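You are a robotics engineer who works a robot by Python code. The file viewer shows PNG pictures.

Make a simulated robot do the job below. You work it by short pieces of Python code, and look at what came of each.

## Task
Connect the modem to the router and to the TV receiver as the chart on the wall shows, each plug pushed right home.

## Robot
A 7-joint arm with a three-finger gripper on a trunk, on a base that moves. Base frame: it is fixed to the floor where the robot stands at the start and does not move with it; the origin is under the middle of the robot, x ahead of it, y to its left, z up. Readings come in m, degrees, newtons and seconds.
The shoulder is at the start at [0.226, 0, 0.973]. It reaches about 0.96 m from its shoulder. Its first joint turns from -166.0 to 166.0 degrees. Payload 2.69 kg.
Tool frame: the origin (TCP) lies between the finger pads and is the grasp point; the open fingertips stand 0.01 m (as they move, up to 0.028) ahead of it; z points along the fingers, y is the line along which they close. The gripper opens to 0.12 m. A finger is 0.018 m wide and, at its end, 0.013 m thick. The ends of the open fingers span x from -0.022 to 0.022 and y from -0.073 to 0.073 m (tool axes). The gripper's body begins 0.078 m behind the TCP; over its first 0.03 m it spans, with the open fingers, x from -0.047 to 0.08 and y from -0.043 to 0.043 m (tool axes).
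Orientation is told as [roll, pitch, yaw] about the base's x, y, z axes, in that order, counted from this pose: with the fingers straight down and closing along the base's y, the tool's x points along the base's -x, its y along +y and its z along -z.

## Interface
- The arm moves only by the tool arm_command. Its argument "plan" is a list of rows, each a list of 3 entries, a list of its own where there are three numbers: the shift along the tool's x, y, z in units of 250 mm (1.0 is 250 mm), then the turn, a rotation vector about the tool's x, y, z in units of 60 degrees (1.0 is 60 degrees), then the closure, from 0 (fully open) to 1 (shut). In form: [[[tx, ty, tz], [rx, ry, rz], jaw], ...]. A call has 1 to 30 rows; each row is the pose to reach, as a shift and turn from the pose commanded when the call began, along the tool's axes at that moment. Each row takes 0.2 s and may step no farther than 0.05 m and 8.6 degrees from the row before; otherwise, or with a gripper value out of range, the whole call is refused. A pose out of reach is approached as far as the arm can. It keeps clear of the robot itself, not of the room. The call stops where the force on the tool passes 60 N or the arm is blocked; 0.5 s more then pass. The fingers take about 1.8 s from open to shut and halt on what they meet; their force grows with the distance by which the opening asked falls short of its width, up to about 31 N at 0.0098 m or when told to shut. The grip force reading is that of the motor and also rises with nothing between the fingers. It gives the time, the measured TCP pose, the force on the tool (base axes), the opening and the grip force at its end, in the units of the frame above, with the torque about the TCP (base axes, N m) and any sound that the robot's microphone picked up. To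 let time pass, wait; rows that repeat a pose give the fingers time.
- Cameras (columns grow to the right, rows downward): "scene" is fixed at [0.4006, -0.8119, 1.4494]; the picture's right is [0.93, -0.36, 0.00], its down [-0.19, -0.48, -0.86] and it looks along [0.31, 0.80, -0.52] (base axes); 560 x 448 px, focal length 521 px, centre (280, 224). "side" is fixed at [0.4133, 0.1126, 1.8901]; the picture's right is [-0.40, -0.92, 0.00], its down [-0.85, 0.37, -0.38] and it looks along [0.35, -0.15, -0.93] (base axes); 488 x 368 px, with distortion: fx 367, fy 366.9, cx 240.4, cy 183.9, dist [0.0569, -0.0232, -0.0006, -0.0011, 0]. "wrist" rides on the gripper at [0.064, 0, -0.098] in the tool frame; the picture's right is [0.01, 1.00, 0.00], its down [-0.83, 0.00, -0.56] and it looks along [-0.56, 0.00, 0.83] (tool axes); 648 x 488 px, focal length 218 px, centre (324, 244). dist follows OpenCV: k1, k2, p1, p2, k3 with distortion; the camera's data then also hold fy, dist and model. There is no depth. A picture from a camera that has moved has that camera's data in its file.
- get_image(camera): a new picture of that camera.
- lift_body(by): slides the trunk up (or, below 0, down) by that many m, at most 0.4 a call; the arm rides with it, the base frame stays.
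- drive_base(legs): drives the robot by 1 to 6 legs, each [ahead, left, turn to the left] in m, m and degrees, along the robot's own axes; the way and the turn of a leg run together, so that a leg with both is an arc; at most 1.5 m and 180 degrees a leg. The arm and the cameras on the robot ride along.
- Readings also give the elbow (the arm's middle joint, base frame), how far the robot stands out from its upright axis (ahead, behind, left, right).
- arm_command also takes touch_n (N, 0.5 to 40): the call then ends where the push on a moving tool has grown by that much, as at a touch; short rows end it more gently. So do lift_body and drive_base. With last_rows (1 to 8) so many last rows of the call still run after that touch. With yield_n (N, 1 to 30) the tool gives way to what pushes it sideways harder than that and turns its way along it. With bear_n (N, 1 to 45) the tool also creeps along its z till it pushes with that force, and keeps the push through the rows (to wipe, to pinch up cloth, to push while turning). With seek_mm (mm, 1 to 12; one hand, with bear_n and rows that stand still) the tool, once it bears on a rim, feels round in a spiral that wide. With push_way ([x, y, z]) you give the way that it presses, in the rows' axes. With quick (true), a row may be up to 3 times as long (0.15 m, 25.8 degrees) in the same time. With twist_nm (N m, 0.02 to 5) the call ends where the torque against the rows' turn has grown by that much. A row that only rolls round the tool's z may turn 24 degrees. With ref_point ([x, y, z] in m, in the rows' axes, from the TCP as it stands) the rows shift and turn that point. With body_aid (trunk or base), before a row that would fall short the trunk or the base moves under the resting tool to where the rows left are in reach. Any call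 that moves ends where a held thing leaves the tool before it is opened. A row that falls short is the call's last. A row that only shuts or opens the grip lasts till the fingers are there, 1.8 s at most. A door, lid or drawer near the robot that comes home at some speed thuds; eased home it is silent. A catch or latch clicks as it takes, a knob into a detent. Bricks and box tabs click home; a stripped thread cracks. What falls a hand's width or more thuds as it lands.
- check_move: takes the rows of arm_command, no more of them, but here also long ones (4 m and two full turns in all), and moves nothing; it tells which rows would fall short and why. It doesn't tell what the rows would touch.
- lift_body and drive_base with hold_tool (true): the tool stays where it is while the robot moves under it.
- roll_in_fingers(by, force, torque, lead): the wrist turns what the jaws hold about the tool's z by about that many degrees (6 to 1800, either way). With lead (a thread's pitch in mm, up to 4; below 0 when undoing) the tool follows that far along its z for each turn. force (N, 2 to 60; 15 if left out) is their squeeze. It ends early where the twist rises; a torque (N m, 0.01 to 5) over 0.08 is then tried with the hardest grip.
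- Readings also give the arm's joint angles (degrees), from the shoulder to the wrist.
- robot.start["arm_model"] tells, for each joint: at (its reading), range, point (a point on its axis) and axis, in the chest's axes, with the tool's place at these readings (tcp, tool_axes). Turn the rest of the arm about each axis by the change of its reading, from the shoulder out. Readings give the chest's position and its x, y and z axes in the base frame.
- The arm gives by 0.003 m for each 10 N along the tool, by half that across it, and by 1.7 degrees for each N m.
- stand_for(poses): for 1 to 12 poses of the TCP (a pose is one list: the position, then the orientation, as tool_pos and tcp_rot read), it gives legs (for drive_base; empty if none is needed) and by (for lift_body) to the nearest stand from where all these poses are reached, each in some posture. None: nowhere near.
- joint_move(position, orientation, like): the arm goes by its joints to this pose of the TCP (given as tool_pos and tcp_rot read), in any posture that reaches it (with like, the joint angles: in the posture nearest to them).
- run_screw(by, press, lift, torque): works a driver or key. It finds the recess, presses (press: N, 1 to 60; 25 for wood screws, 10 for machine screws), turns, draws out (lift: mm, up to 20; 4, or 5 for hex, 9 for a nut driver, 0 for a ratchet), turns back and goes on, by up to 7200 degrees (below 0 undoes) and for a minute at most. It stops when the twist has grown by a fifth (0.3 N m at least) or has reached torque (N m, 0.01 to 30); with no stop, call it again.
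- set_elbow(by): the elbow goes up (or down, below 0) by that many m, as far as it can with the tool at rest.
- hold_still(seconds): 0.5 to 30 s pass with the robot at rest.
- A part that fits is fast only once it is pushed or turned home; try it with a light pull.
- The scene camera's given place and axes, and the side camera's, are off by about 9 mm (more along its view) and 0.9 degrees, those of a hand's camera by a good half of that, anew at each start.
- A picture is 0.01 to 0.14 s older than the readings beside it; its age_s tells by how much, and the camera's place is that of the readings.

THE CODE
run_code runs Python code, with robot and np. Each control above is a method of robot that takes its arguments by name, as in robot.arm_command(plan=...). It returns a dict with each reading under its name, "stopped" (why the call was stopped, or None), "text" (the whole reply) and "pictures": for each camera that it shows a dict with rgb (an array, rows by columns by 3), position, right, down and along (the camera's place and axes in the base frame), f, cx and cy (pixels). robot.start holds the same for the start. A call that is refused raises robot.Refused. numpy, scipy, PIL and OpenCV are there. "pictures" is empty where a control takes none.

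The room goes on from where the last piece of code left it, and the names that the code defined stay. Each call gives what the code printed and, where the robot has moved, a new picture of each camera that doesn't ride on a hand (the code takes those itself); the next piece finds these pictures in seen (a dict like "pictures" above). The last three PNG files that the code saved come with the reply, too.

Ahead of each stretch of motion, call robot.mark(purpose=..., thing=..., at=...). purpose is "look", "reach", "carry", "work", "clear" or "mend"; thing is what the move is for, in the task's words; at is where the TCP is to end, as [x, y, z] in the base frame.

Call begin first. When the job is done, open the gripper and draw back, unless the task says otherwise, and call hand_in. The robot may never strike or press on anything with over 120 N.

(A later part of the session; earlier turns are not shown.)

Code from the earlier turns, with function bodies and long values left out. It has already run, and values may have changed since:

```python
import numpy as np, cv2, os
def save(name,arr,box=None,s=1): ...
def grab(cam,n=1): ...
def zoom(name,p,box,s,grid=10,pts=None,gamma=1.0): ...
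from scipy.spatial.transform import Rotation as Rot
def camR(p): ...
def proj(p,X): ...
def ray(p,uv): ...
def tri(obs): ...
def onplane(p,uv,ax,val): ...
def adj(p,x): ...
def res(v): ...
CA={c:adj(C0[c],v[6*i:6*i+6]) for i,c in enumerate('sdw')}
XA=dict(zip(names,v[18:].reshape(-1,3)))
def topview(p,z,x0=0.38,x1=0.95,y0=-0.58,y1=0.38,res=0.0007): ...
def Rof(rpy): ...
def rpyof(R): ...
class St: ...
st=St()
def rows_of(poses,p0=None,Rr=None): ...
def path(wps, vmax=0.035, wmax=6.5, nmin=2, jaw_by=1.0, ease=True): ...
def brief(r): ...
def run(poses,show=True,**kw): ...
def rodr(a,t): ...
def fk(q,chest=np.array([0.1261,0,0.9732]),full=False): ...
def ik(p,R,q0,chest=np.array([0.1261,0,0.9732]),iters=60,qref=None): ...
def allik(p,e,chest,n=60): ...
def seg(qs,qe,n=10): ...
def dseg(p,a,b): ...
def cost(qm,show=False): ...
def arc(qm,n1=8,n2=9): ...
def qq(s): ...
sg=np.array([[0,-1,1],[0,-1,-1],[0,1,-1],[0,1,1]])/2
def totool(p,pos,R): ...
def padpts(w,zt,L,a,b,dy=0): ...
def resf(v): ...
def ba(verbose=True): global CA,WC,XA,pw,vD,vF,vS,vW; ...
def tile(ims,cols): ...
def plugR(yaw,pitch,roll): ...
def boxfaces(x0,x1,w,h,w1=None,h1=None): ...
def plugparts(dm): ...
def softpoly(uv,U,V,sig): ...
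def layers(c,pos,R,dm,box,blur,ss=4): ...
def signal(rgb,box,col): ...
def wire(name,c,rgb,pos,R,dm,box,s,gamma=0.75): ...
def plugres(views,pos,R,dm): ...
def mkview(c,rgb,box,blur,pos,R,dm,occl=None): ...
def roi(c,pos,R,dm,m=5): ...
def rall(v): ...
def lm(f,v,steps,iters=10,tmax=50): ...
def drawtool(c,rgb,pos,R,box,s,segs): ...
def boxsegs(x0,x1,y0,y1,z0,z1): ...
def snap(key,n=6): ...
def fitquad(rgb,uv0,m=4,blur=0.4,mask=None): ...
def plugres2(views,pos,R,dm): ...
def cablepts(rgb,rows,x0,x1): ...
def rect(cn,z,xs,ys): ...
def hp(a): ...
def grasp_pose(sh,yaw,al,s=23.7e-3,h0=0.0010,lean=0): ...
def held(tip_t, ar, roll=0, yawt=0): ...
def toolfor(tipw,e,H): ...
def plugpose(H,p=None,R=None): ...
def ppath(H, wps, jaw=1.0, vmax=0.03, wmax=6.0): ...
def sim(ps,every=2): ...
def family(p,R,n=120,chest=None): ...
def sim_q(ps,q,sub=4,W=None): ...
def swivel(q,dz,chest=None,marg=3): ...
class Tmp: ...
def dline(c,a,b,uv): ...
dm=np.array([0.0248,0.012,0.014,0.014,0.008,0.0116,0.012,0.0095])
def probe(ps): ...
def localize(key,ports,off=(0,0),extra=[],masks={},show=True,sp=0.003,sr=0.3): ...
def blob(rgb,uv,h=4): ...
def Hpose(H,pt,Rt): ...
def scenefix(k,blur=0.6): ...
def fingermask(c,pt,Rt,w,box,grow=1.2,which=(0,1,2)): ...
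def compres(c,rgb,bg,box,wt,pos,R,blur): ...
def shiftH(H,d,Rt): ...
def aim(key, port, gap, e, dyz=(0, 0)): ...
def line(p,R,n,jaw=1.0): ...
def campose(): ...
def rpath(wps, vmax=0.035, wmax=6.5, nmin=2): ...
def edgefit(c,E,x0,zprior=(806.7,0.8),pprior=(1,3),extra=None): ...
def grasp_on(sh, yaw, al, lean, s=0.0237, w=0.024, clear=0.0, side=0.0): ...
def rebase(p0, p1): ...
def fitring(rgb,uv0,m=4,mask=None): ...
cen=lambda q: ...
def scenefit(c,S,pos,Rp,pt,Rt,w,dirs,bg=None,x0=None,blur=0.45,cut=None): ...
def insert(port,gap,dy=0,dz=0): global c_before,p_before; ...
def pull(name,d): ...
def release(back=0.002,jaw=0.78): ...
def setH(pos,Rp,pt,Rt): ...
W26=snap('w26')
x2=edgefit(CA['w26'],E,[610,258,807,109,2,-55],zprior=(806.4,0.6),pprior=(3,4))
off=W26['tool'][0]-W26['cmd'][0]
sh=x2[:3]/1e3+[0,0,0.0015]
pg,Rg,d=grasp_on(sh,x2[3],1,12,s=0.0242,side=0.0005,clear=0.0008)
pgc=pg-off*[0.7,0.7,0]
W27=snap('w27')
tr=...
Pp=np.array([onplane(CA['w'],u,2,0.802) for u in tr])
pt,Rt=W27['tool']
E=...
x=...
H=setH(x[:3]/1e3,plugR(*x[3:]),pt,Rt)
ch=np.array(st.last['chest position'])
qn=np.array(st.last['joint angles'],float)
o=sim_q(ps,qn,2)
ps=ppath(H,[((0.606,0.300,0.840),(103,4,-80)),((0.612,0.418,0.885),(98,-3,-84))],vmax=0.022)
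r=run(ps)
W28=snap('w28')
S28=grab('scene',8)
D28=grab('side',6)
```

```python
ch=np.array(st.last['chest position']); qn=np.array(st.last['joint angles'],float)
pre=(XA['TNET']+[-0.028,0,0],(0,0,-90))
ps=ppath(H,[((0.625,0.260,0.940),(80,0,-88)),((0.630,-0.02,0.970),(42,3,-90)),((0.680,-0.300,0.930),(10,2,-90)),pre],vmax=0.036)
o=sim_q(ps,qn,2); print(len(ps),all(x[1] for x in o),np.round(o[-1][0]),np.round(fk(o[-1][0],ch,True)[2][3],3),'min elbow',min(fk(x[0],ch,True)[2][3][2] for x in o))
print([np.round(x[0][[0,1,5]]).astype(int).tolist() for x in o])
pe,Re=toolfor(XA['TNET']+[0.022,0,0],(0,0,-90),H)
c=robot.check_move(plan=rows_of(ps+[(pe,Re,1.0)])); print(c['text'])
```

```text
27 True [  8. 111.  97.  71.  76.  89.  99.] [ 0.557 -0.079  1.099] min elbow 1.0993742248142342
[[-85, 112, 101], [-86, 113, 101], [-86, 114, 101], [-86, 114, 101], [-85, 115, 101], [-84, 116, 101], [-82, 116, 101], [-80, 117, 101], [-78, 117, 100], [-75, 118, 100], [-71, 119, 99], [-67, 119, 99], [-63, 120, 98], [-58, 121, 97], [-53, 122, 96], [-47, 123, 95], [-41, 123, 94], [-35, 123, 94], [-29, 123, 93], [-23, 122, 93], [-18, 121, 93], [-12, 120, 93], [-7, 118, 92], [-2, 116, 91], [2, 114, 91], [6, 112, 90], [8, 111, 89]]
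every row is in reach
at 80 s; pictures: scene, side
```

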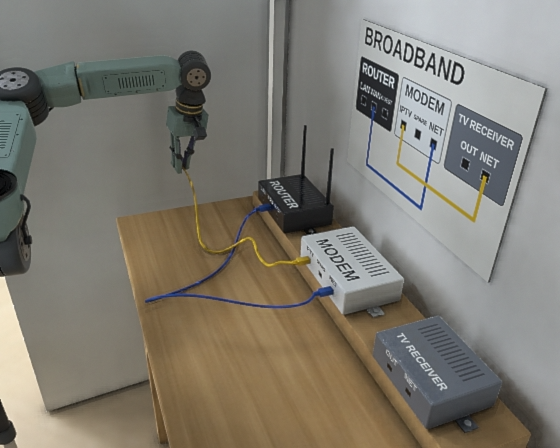

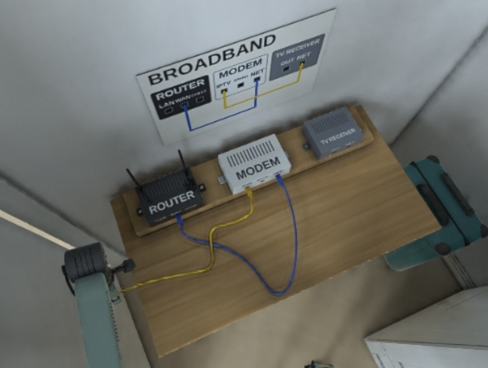

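```python
ps=ppath(H,[((0.645,0.270,0.900),(82,0,-85)),((0.640,-0.02,0.960),(42,3,-90)),((0.680,-0.300,0.930),(10,2,-90)),pre],vmax=0.036)
o=sim_q(ps,qn,2); print(len(ps),all(x[1] for x in o)); print([np.round(x[0][[0,1,5]]).astype(int).tolist() for x in o[:14]])
c=robot.check_move(plan=rows_of(ps+[(pe,Re,1.0)])); print(c['text'])
if 'every' in c['text']:
    robot.mark(purpose='carry',thing='yellow cable, plug to TV receiver NET',at=ps[-1][0].tolist())
    r=run(ps)
    W29=snap('w29'); S29=grab('scene',8)
    save('a.png',W29['rgb'],s=2); zoom('b.png',S29,(130,190,460,448),4,gamma=0.8)
    zoom('c.png',W29,(285,185,365,310),9,gamma=0.7,grid=5)
```

```text
27 True
[[-84, 111, 101], [-84, 112, 101], [-82, 112, 101], [-81, 112, 101], [-80, 113, 101], [-79, 113, 101], [-77, 114, 100], [-76, 115, 100], [-74, 115, 100], [-71, 116, 100], [-69, 117, 100], [-65, 117, 99], [-61, 118, 99], [-57, 119, 98]]
every row is in reach
clock: 85.9
tool_pos: [0.7009, -0.4206, 0.8819]
tcp_rot: [0.3, -7.9, 3.1]
ft_force: [-0.2, 0.4, -0.1]
moment: [0.01, -0.03, 0.0]
grip_width: 0.0144
grip_force: 30.6
joint angles: [7.5, 106.8, 90.9, 70.4, 81.8, 93.9, 99.2]
elbow: [0.562, -0.0819, 1.0755]
joints allow a turn about the tool's z of: [70.0, -270.0]
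trunk travel left (down, up): [-0.548, 0.065]
robot x, y, heading: [-0.004, 0.0006, 0.1]
stands out: [0.736, 0.306, 0.306, 0.467]
chest position: [0.1271, 0.0005, 0.9735]
chest axes: [[1.0, 0.0, -0.0001], [0.0, 1.0, 0.0001], [0.0001, -0.0001, 1.0]]
cmd [ 0.7005 -0.4203  0.8828] [ 0.28 -8.14  3.19]
tool by camera [ 0.7    -0.42    0.8821] [ 0.19 -8.16  2.99]
at 86 s; pictures: scene, side, a.png, b.png, c.png
```

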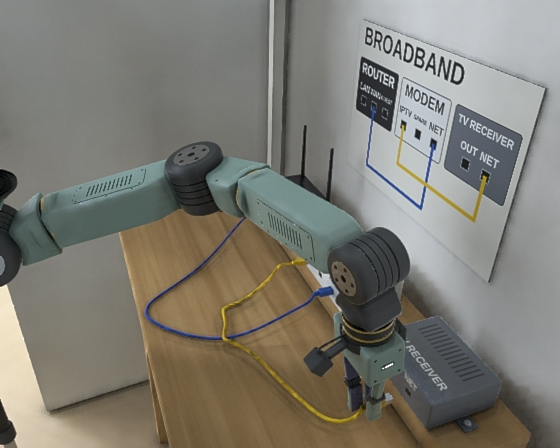

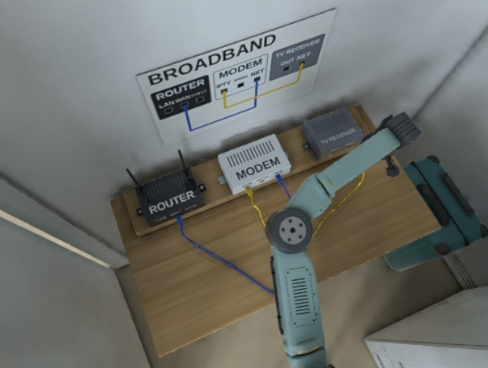

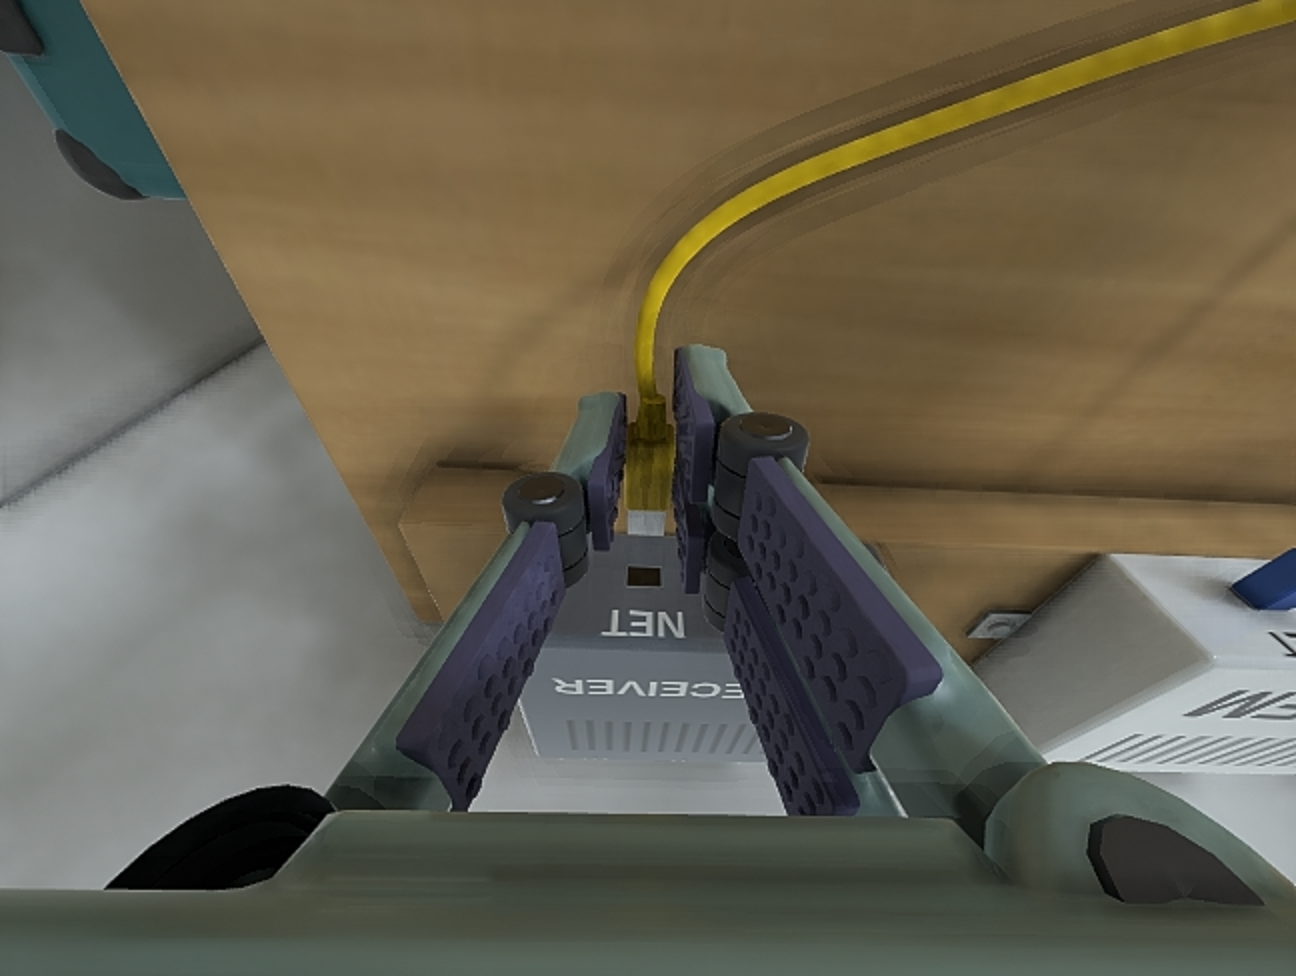

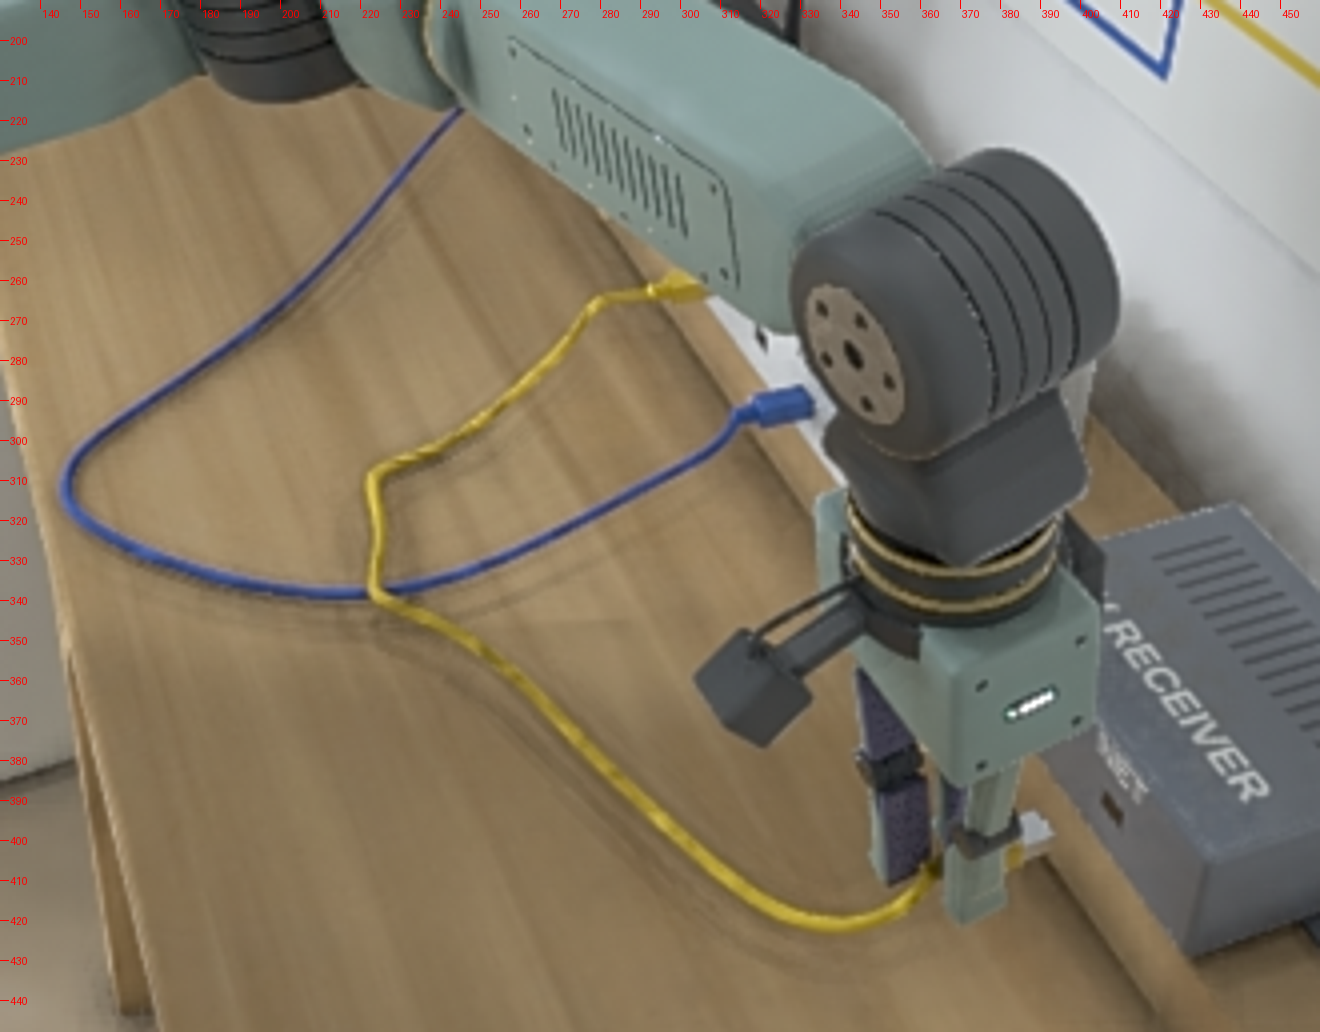

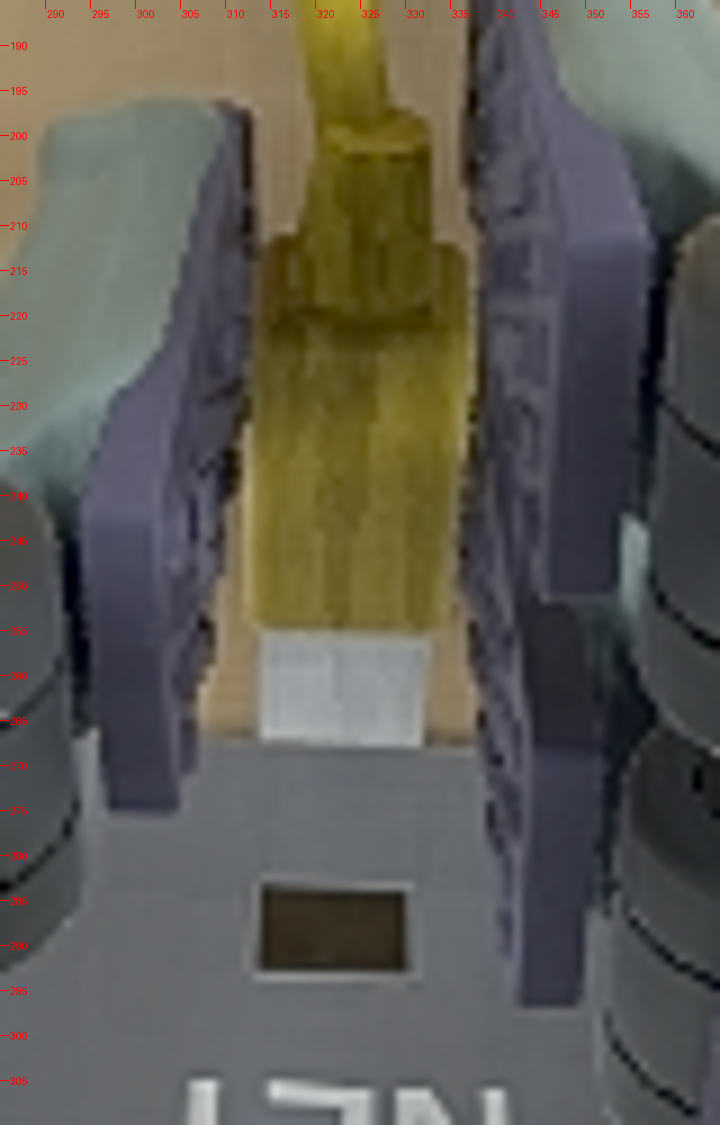

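```python
u=fitquad(W29['rgb'],[(313.7,292.7),(314,283.3),(330.3,283.9),(330.3,292.9)],m=3); print(np.round(u,1)); print(np.round(proj(CA['w29'],XA['TNET']+sg*[0,*pw]),1))
pt,Rt=localize('w29',[],extra=[(XA['TNET'],cen(u))]*4,sp=0.002,sr=0.12)
print('port on the face',np.round([(onplane(CA['w29'],q,0,XA['TNET'][0])-XA['TNET'])*1e3 for q in u],1))
E=[('b',-1,-1,[(313,222),(312.4,252)]),('b',-1,1,[(337.5,222),(334.8,252)]),('n',-1,-1,[(314,257),(314,266)]),('n',-1,1,[(332.8,257),(331.8,266)]),
   ('f',-1,0,[(315,255.0),(332,255.3)]),('r',-1,0,[(316,221.0),(335,221.3)])]
pos,Rp=Hpose(H,pt,Rt); e=Rot.from_matrix(Rp).as_euler('xyz',degrees=True)[::-1]; print(pos,e)
x=edgefit(CA['w29'],E,np.r_[pos*1e3,e],zprior=(pos[2]*1e3,0.5),pprior=(0,2.0),extra=lambda pos,R:[(Rot.from_matrix(R).as_euler('xyz',degrees=True)[0]+90)/1.5])
pos2=x[:3]/1e3; Rp2=plugR(*x[3:]); ct=scenefix('TNET')
rayd=pos2-CA['w29']['position']; rayd/=np.linalg.norm(rayd)
print('x,z',scenefit(ct,S29,pos2,Rp2,pt,Rt,0.0144,[[1,0,0],[0,0,1]]))
v,_=scenefit(ct,S29,pos2,Rp2,pt,Rt,0.0144,[rayd]); print(rayd,v)
pos3=pos2+rayd*v[0]/1e3
tile([wire(None,ct,S29['rgb'],pos3,Rp2,dm,(368,382,418,415),17,gamma=0.7),wire(None,CA['w29'],W29['rgb'],pos3,Rp2,dm,(300,195,350,275),12)],2).save('a.png')
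print('tip-port',np.round((pos3+Rp2[:,0]*dm[3]-XA['TNET'])*1e3,1))
```

```text
[[313.7 292.7]
 [314.1 283.4]
 [330.1 284.3]
 [330.5 293. ]]
[[310.8 294.7]
 [311.4 284.4]
 [328.7 285.1]
 [328.8 295.4]]
res [-0.  0. -0.  0. -0.  0. -0.  0.]
true tool [ 0.7007 -0.4217  0.8831] [ 0.18 -8.17  2.98] minus cmd [ 0.2 -1.4  0.3] [-0.1  -0.03 -0.22]
port on the face [[ 0.  -6.4  4.4]
 [ 0.  -6.5 -4.3]
 [ 0.   6.  -4.1]
 [ 0.   6.2  4.1]]
[ 0.72810366 -0.42129191  0.86291302] [ -0.22318321  -0.03313873 -90.09541218]
[ 727.3 -421.   863.6    0.8   -1.4  -90.3] [-0.7 -1.9  0.8  1.3  0.4  0.  -0.7 -0.1  0.6 -0.1 -0.3 -0.7  1.4 -0.7 -0.2]
scene shift TNET [-0.05 -0.02  0.44]
x,z (array([0.21923707, 0.59159695]), np.float64(6327.163225079822))
[ 0.68206469  0.02913568 -0.73071121] [-0.39203711]
tip-port [-28.8  -1.    1.6]
at 86 s; pictures: a.png
```

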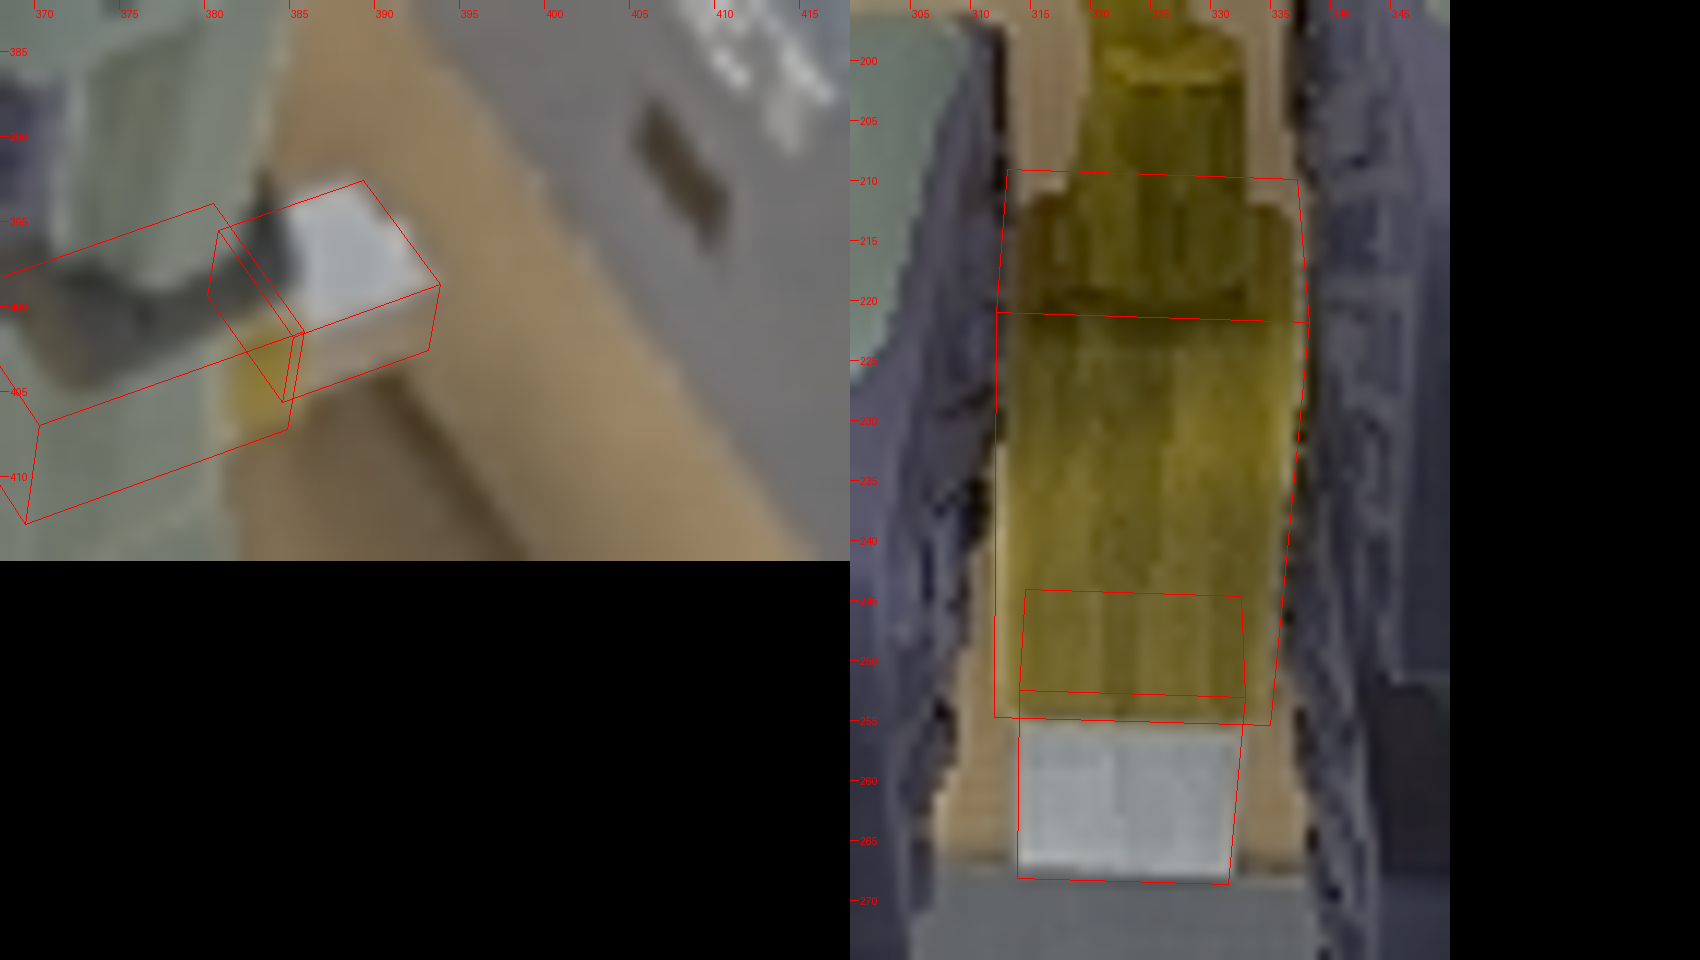

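```python
Rp2=plugR(0.8,-0.7,-90.2); tipw=pos3+plugR(*x[3:])[:,0]*dm[3]-[0,0,0.00015]
H=(Rt.T@(tipw-pt),Rt.T@Rp2); print('tip in tool',np.round(H[0]*1e3,1))
p,R=aim('w29','TNET',0.003,(0,0,-90))
r=run(line(p,R,4),show=False); brief(r)
W30=snap('w30'); S30=grab('scene',8)
dd_=W29['true'][0]-W29['tool'][0]
pt,Rt=W30['tool']; pt=pt+dd_; c=dict(CA['w30']); c['position']=c['position']+dd_
pos,Rp=Hpose(H,pt,Rt); print('tip-port',np.round((pt+Rt@H[0]-XA['TNET'])*1e3,1))
tile([wire(None,ct,S30['rgb'],pos,Rp,dm,(390,380,420,408),20,gamma=0.7),wire(None,c,W30['rgb'],pos,Rp,dm,(305,235,345,280),15,gamma=0.7),zoom(None,W30,(305,235,345,280),15,grid=5,gamma=0.7,pts=proj(c,XA['TNET']+sg*[0,0.0127,0.0087]))],3).save('a.png')
```

```text
tip in tool [-37.2  -1.3  24.5]
stopped None; clock 87.5; tool_pos [0.7267, -0.418, 0.882]; tcp_rot [0.7, -7.3, 2.5]; ft_force [0.3, 0.8, -0.3]; moment [0.07, 0.0, -0.02]; grip_width 0.0144; grip_force 30.7; joint angles [9.1, 106.1, 91.6, 64.0, 82.2, 94.5, 104.5]; elbow [0.5622, -0.0898, 1.0692]; 
tool by camera [ 0.7258 -0.4186  0.8811] [ 0.67 -7.61  2.5 ]
tip-port [-3.1  0.3  0. ]
at 88 s; pictures: scene, side, a.png
```

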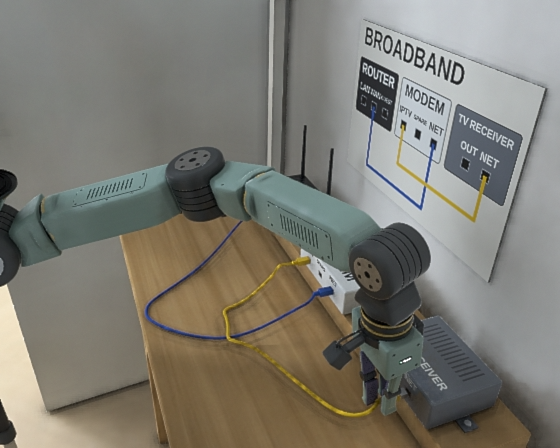

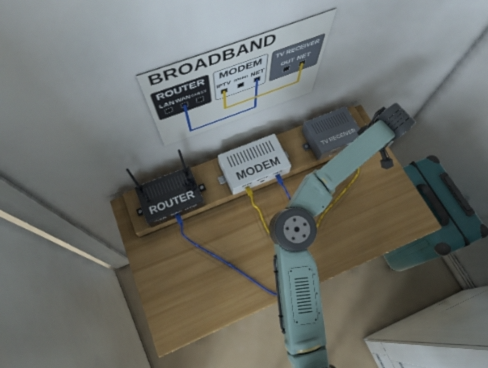

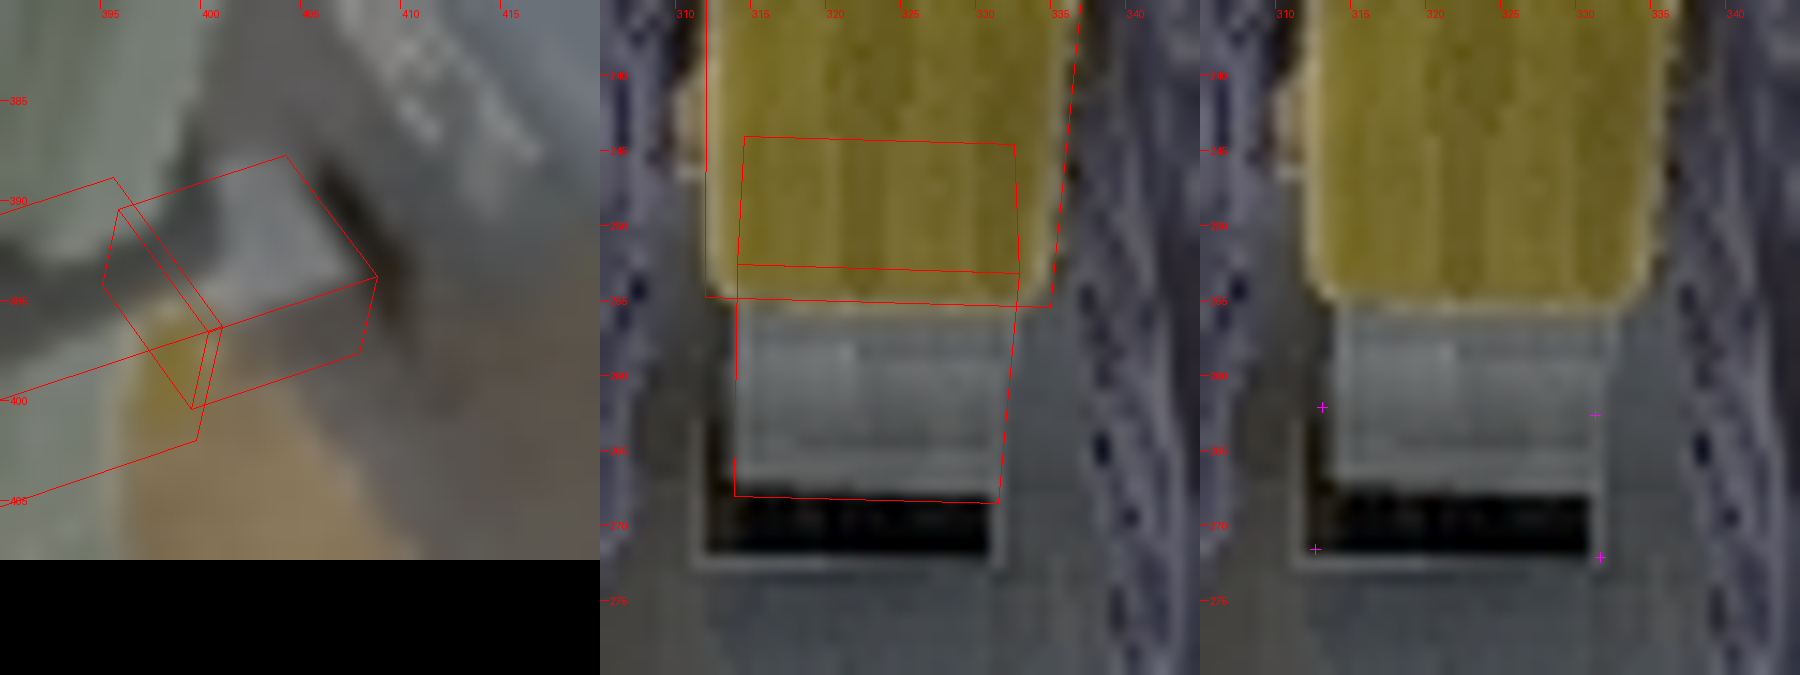

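```python
ok=insert('TV receiver NET',0.003,dy=-0.0007)
W31=snap('w31'); S31=grab('scene',8)
ims=[zoom(None,S31,(390,380,420,408),22,grid=5,gamma=0.7),zoom(None,W31,(300,205,350,275),10,grid=5,gamma=0.7)]
if ok and 'snap' in st.last['text']:
    F=-st.last['ft_force'][0]; pull('TV receiver NET',(F+5)*0.00039)
    W32=snap('w32'); ims.append(zoom(None,W32,(300,205,350,275),10,grid=5,gamma=0.7))
tile(ims,3).save('a.png')
```

```text
stopped None; clock 89.4; tool_pos [0.7329, -0.4192, 0.8821]; tcp_rot [0.7, -7.1, 2.5]; ft_force [-3.3, 0.7, -1.6]; moment [0.06, 0.18, -0.05]; grip_width 0.0144; grip_force 30.8; joint angles [9.8, 105.9, 91.8, 61.7, 82.2, 94.7, 106.1]; elbow [0.5623, -0.0902, 1.0703]; 
moved [ 6.1 -0.6  0.4]
clock: 92.5
tool_pos: [0.7424, -0.419, 0.8825]
tcp_rot: [0.8, -6.8, 2.3]
ft_force: [-14.0, 3.0, -0.8]
moment: [0.05, 0.29, 0.04]
grip_width: 0.0144
grip_force: 31.0
joint angles: [11.0, 105.5, 92.1, 58.2, 82.3, 95.1, 108.5]
elbow: [0.5579, -0.1015, 1.0638]
joints allow a turn about the tool's z of: [60.0, -280.0]
trunk travel left (down, up): [-0.548, 0.065]
robot x, y, heading: [-0.0041, 0.0006, 0.1]
stands out: [0.78, 0.306, 0.306, 0.471]
chest position: [0.1241, -0.0007, 0.9721]
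chest axes: [[1.0, -0.0001, 0.0008], [0.0001, 1.0, -0.0001], [-0.0008, 0.0001, 1.0]]
heard: snap
cmd [ 0.7491 -0.4195  0.8819] [ 0.51 -7.45  2.36]
moved [17.6 -0.6  1.4]
tool by camera [ 0.7434 -0.4191  0.8825] [ 0.66 -6.83  2.28]
stopped None; clock 93.6; tool_pos [0.7421, -0.4188, 0.8821]; tcp_rot [0.5, -7.5, 2.2]; ft_force [2.3, -2.8, 0.0]; moment [-0.04, 0.01, -0.14]; grip_width 0.0144; grip_force 31.0; joint angles [10.2, 105.7, 92.0, 59.9, 82.7, 94.3, 107.8]; elbow [0.5601, -0.0959, 1.069]; 
mean [1.83, -2.87, -0.08] None
moved [15.4 -1.9  1.1]
tool by camera [ 0.7412 -0.4204  0.8822] [ 0.3  -7.56  2.11]
at 94 s; pictures: scene, side, a.png
```

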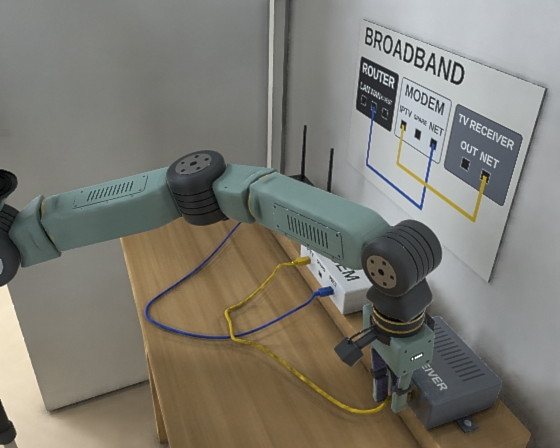

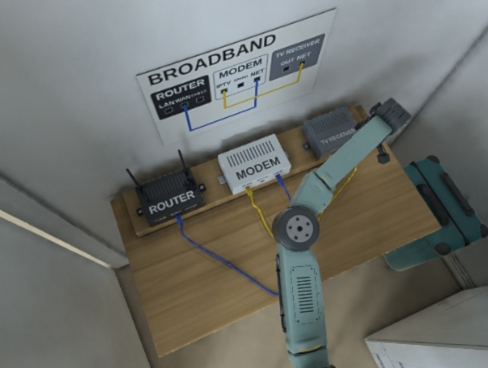

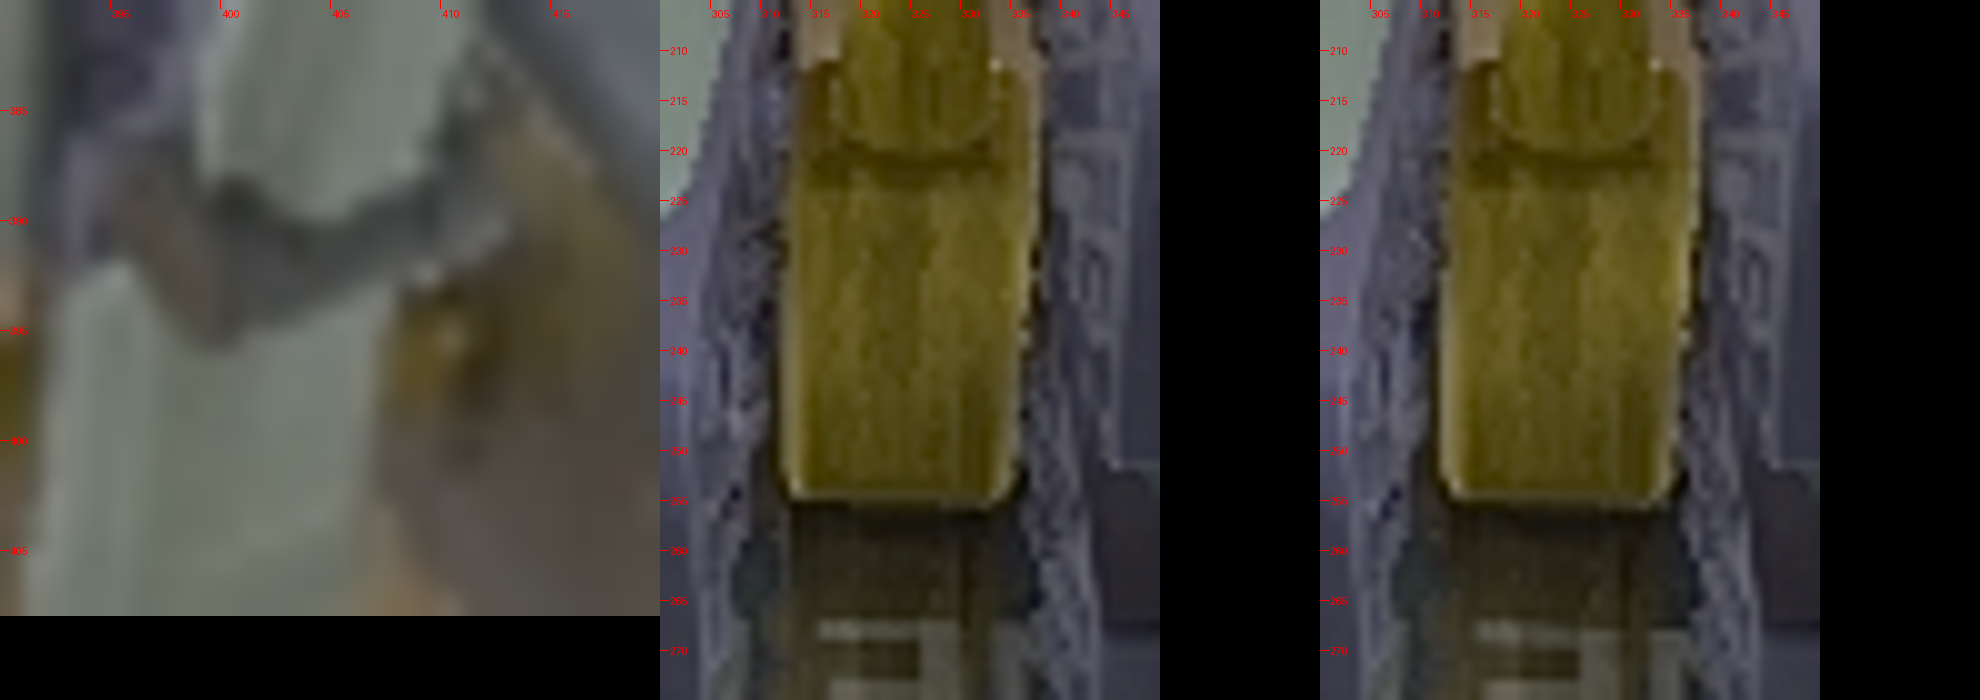

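```python
rel_=release(0.0008,0.76)
with Tmp(*rel_[-1][:2]):
    j=st.jaw; st.jaw=0.76
    ps=rpath([(np.array([0.690,-0.395,0.965]),Rof((0,-9,2)),0.55),(np.array([0.590,-0.300,0.990]),Rof((0,-15,0)),0.0)],vmax=0.025); st.jaw=j
c=robot.check_move(plan=rows_of(rel_+ps)); print(c['text'])
if 'every' in c['text']:
    robot.mark(purpose='clear',thing='yellow plug in TV receiver NET',at=ps[-1][0].tolist())
    r=run(rel_+ps)
    W33=snap('w33'); S33=grab('scene',8); D33=grab('side',8)
    save('a.png',W33['rgb'][::-1,::-1].copy(),s=2); zoom('b.png',S33,(130,150,520,448),3.6,gamma=0.8); zoom('c.png',D33,(120,90,420,310),4.5,gamma=0.8)
```

```text
every row is in reach
clock: 97.9
tool_pos: [0.5901, -0.2996, 0.99]
tcp_rot: [0.0, -15.1, -0.1]
ft_force: [-0.4, 0.5, 0.5]
moment: [-0.01, 0.01, 0.01]
grip_width: 0.1203
grip_force: 0.1
joint angles: [-15.6, 116.0, 70.9, 105.7, 74.7, 101.0, 85.7]
elbow: [0.5422, 0.0551, 1.1399]
joints allow a turn about the tool's z of: [80.0, -260.0]
trunk travel left (down, up): [-0.548, 0.065]
robot x, y, heading: [-0.004, 0.0006, 0.1]
stands out: [0.616, 0.306, 0.306, 0.381]
chest position: [0.1265, -0.0001, 0.9724]
chest axes: [[1.0, 0.0, 0.0], [0.0, 1.0, 0.0], [0.0, 0.0, 1.0]]
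cmd [ 0.59 -0.3   0.99] [  0. -15.  -0.]
tool by camera [ 0.5892 -0.3007  0.9906] [ -0.16 -15.22  -0.27]
at 98 s; pictures: scene, side, a.png, b.png, c.png
```

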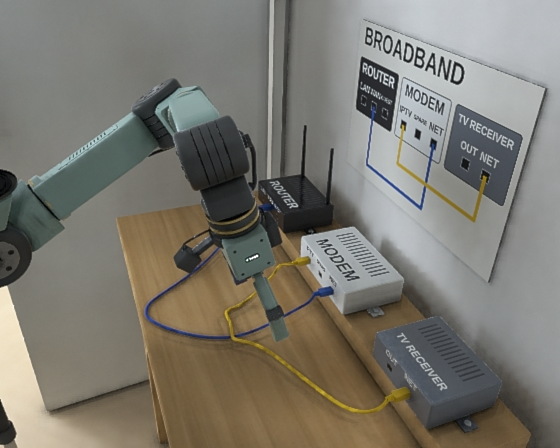

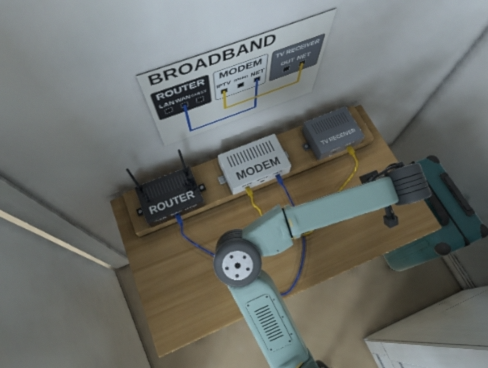

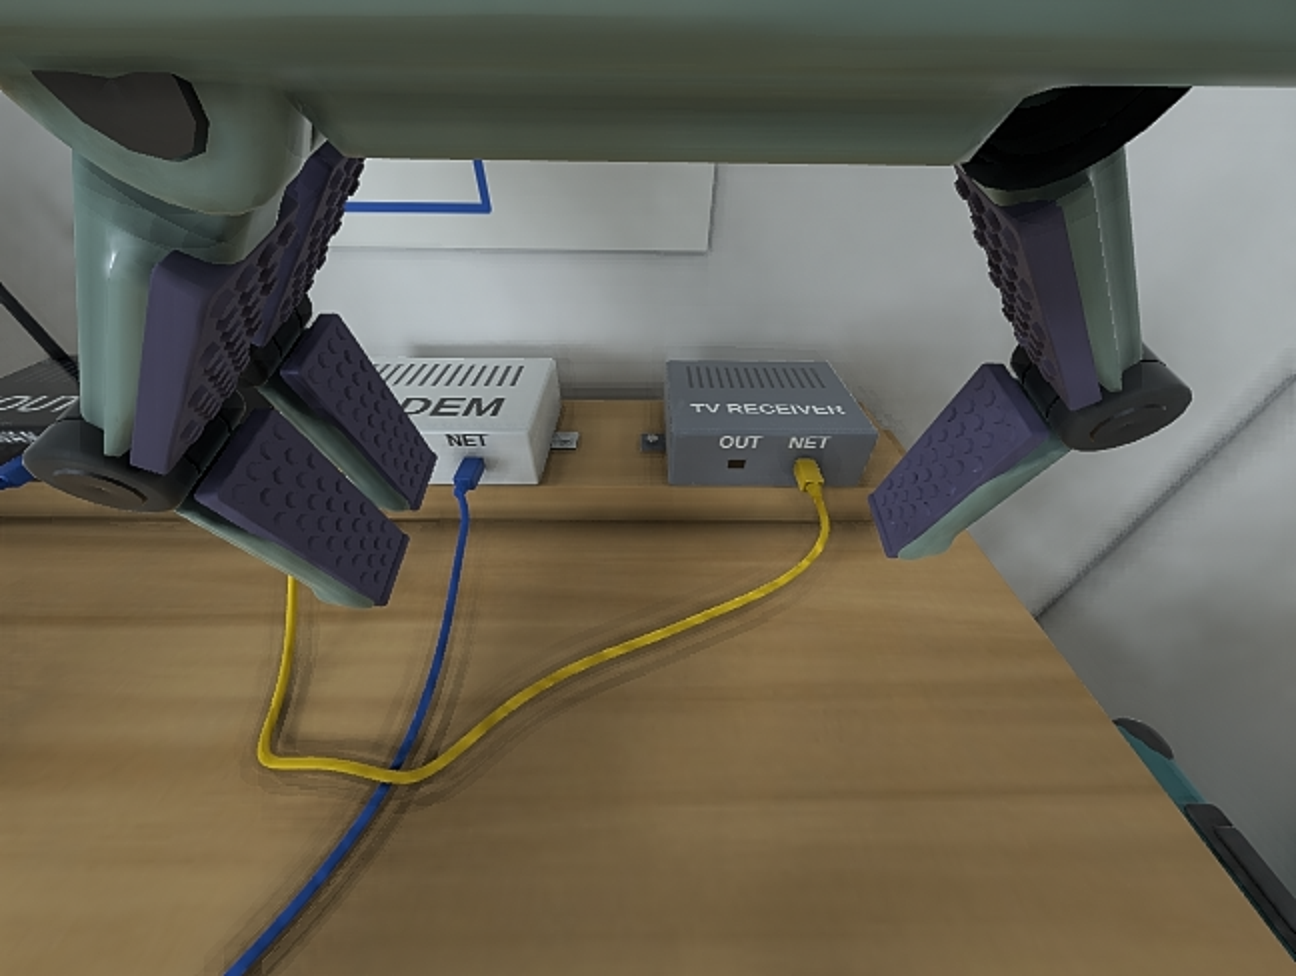

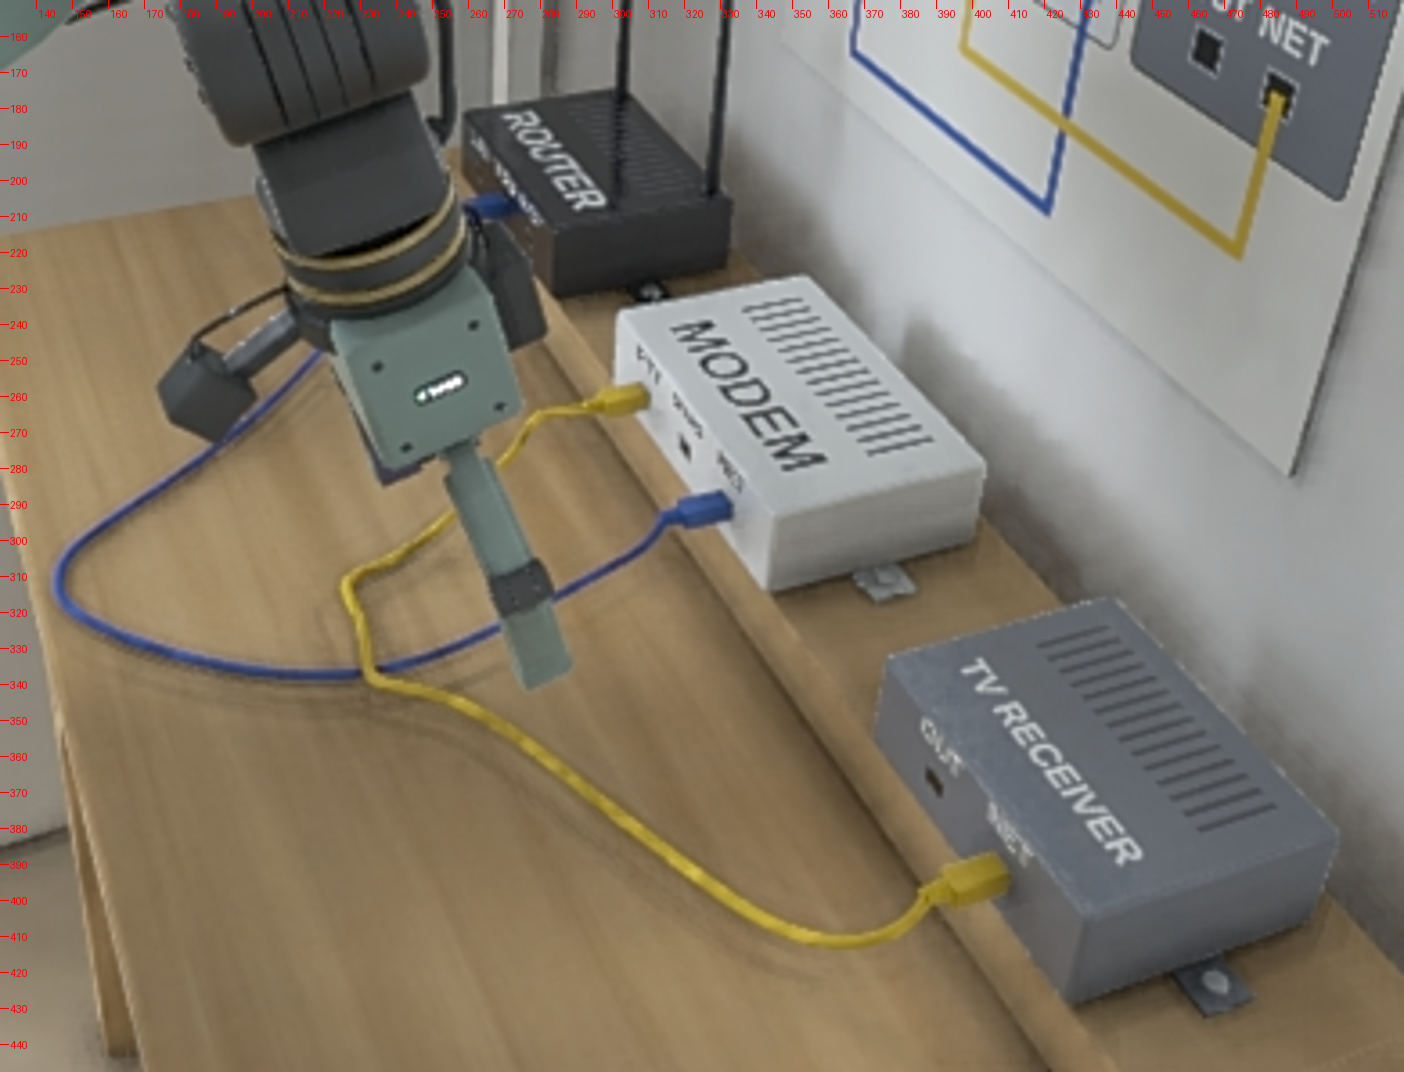

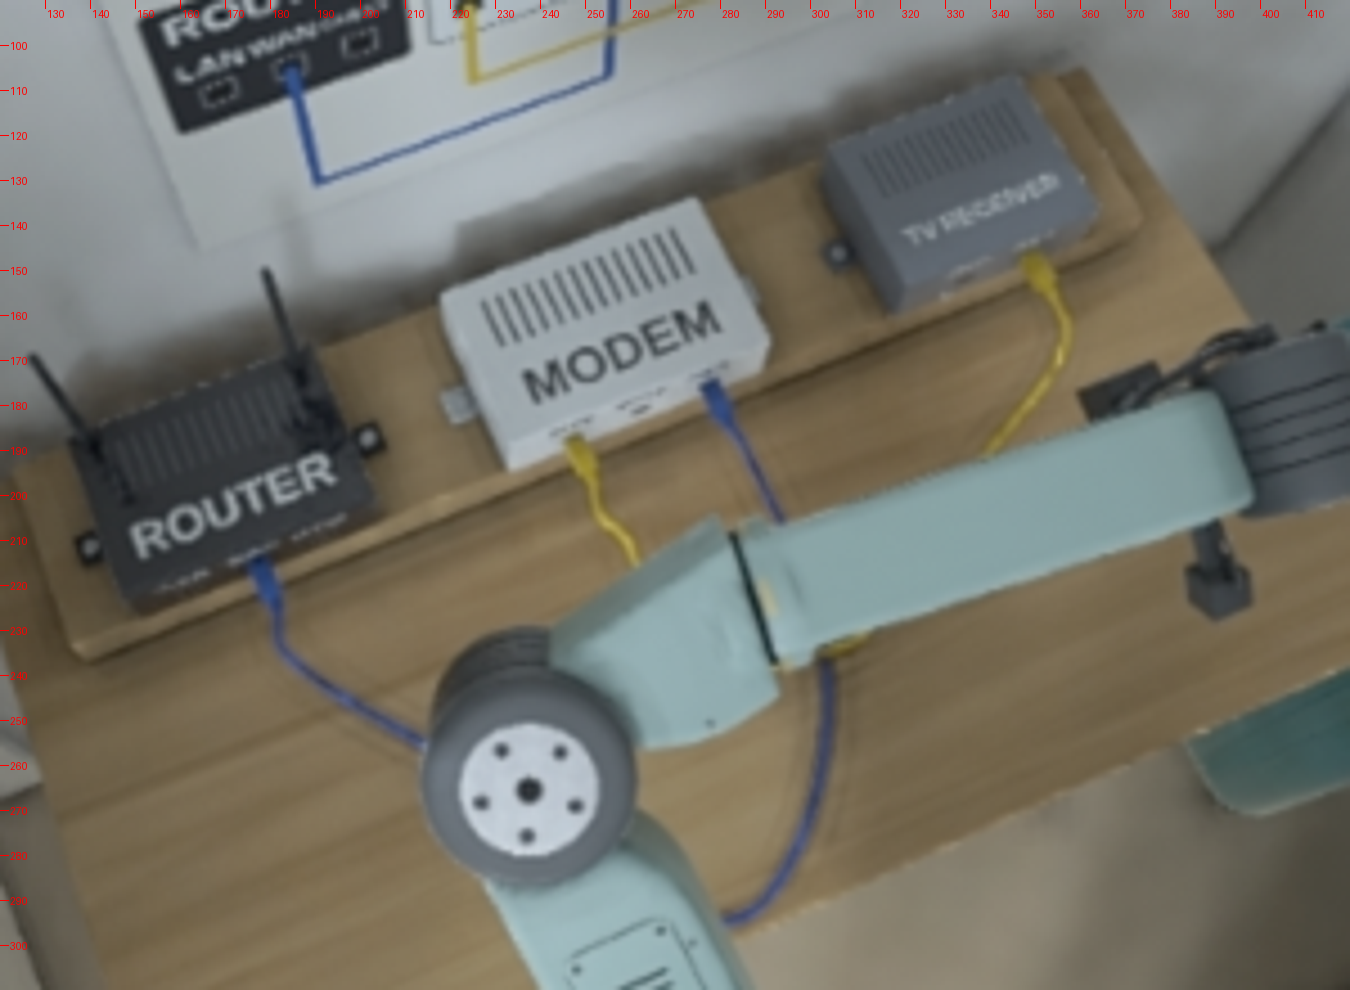

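```python
from PIL import Image
for c in ["scene","side","wrist"]:
    r = robot.get_image(camera=c)
    im = Image.fromarray(np.asarray(r["pictures"][c]["rgb"]).astype("uint8"))
    im = im.resize((im.width*2, im.height*2), Image.LANCZOS)
    im.save(f"final_{c}.png")
print(r["text"])
```

```text
taken
at 98 s; pictures: final_scene.png, final_side.png, final_wrist.png
```

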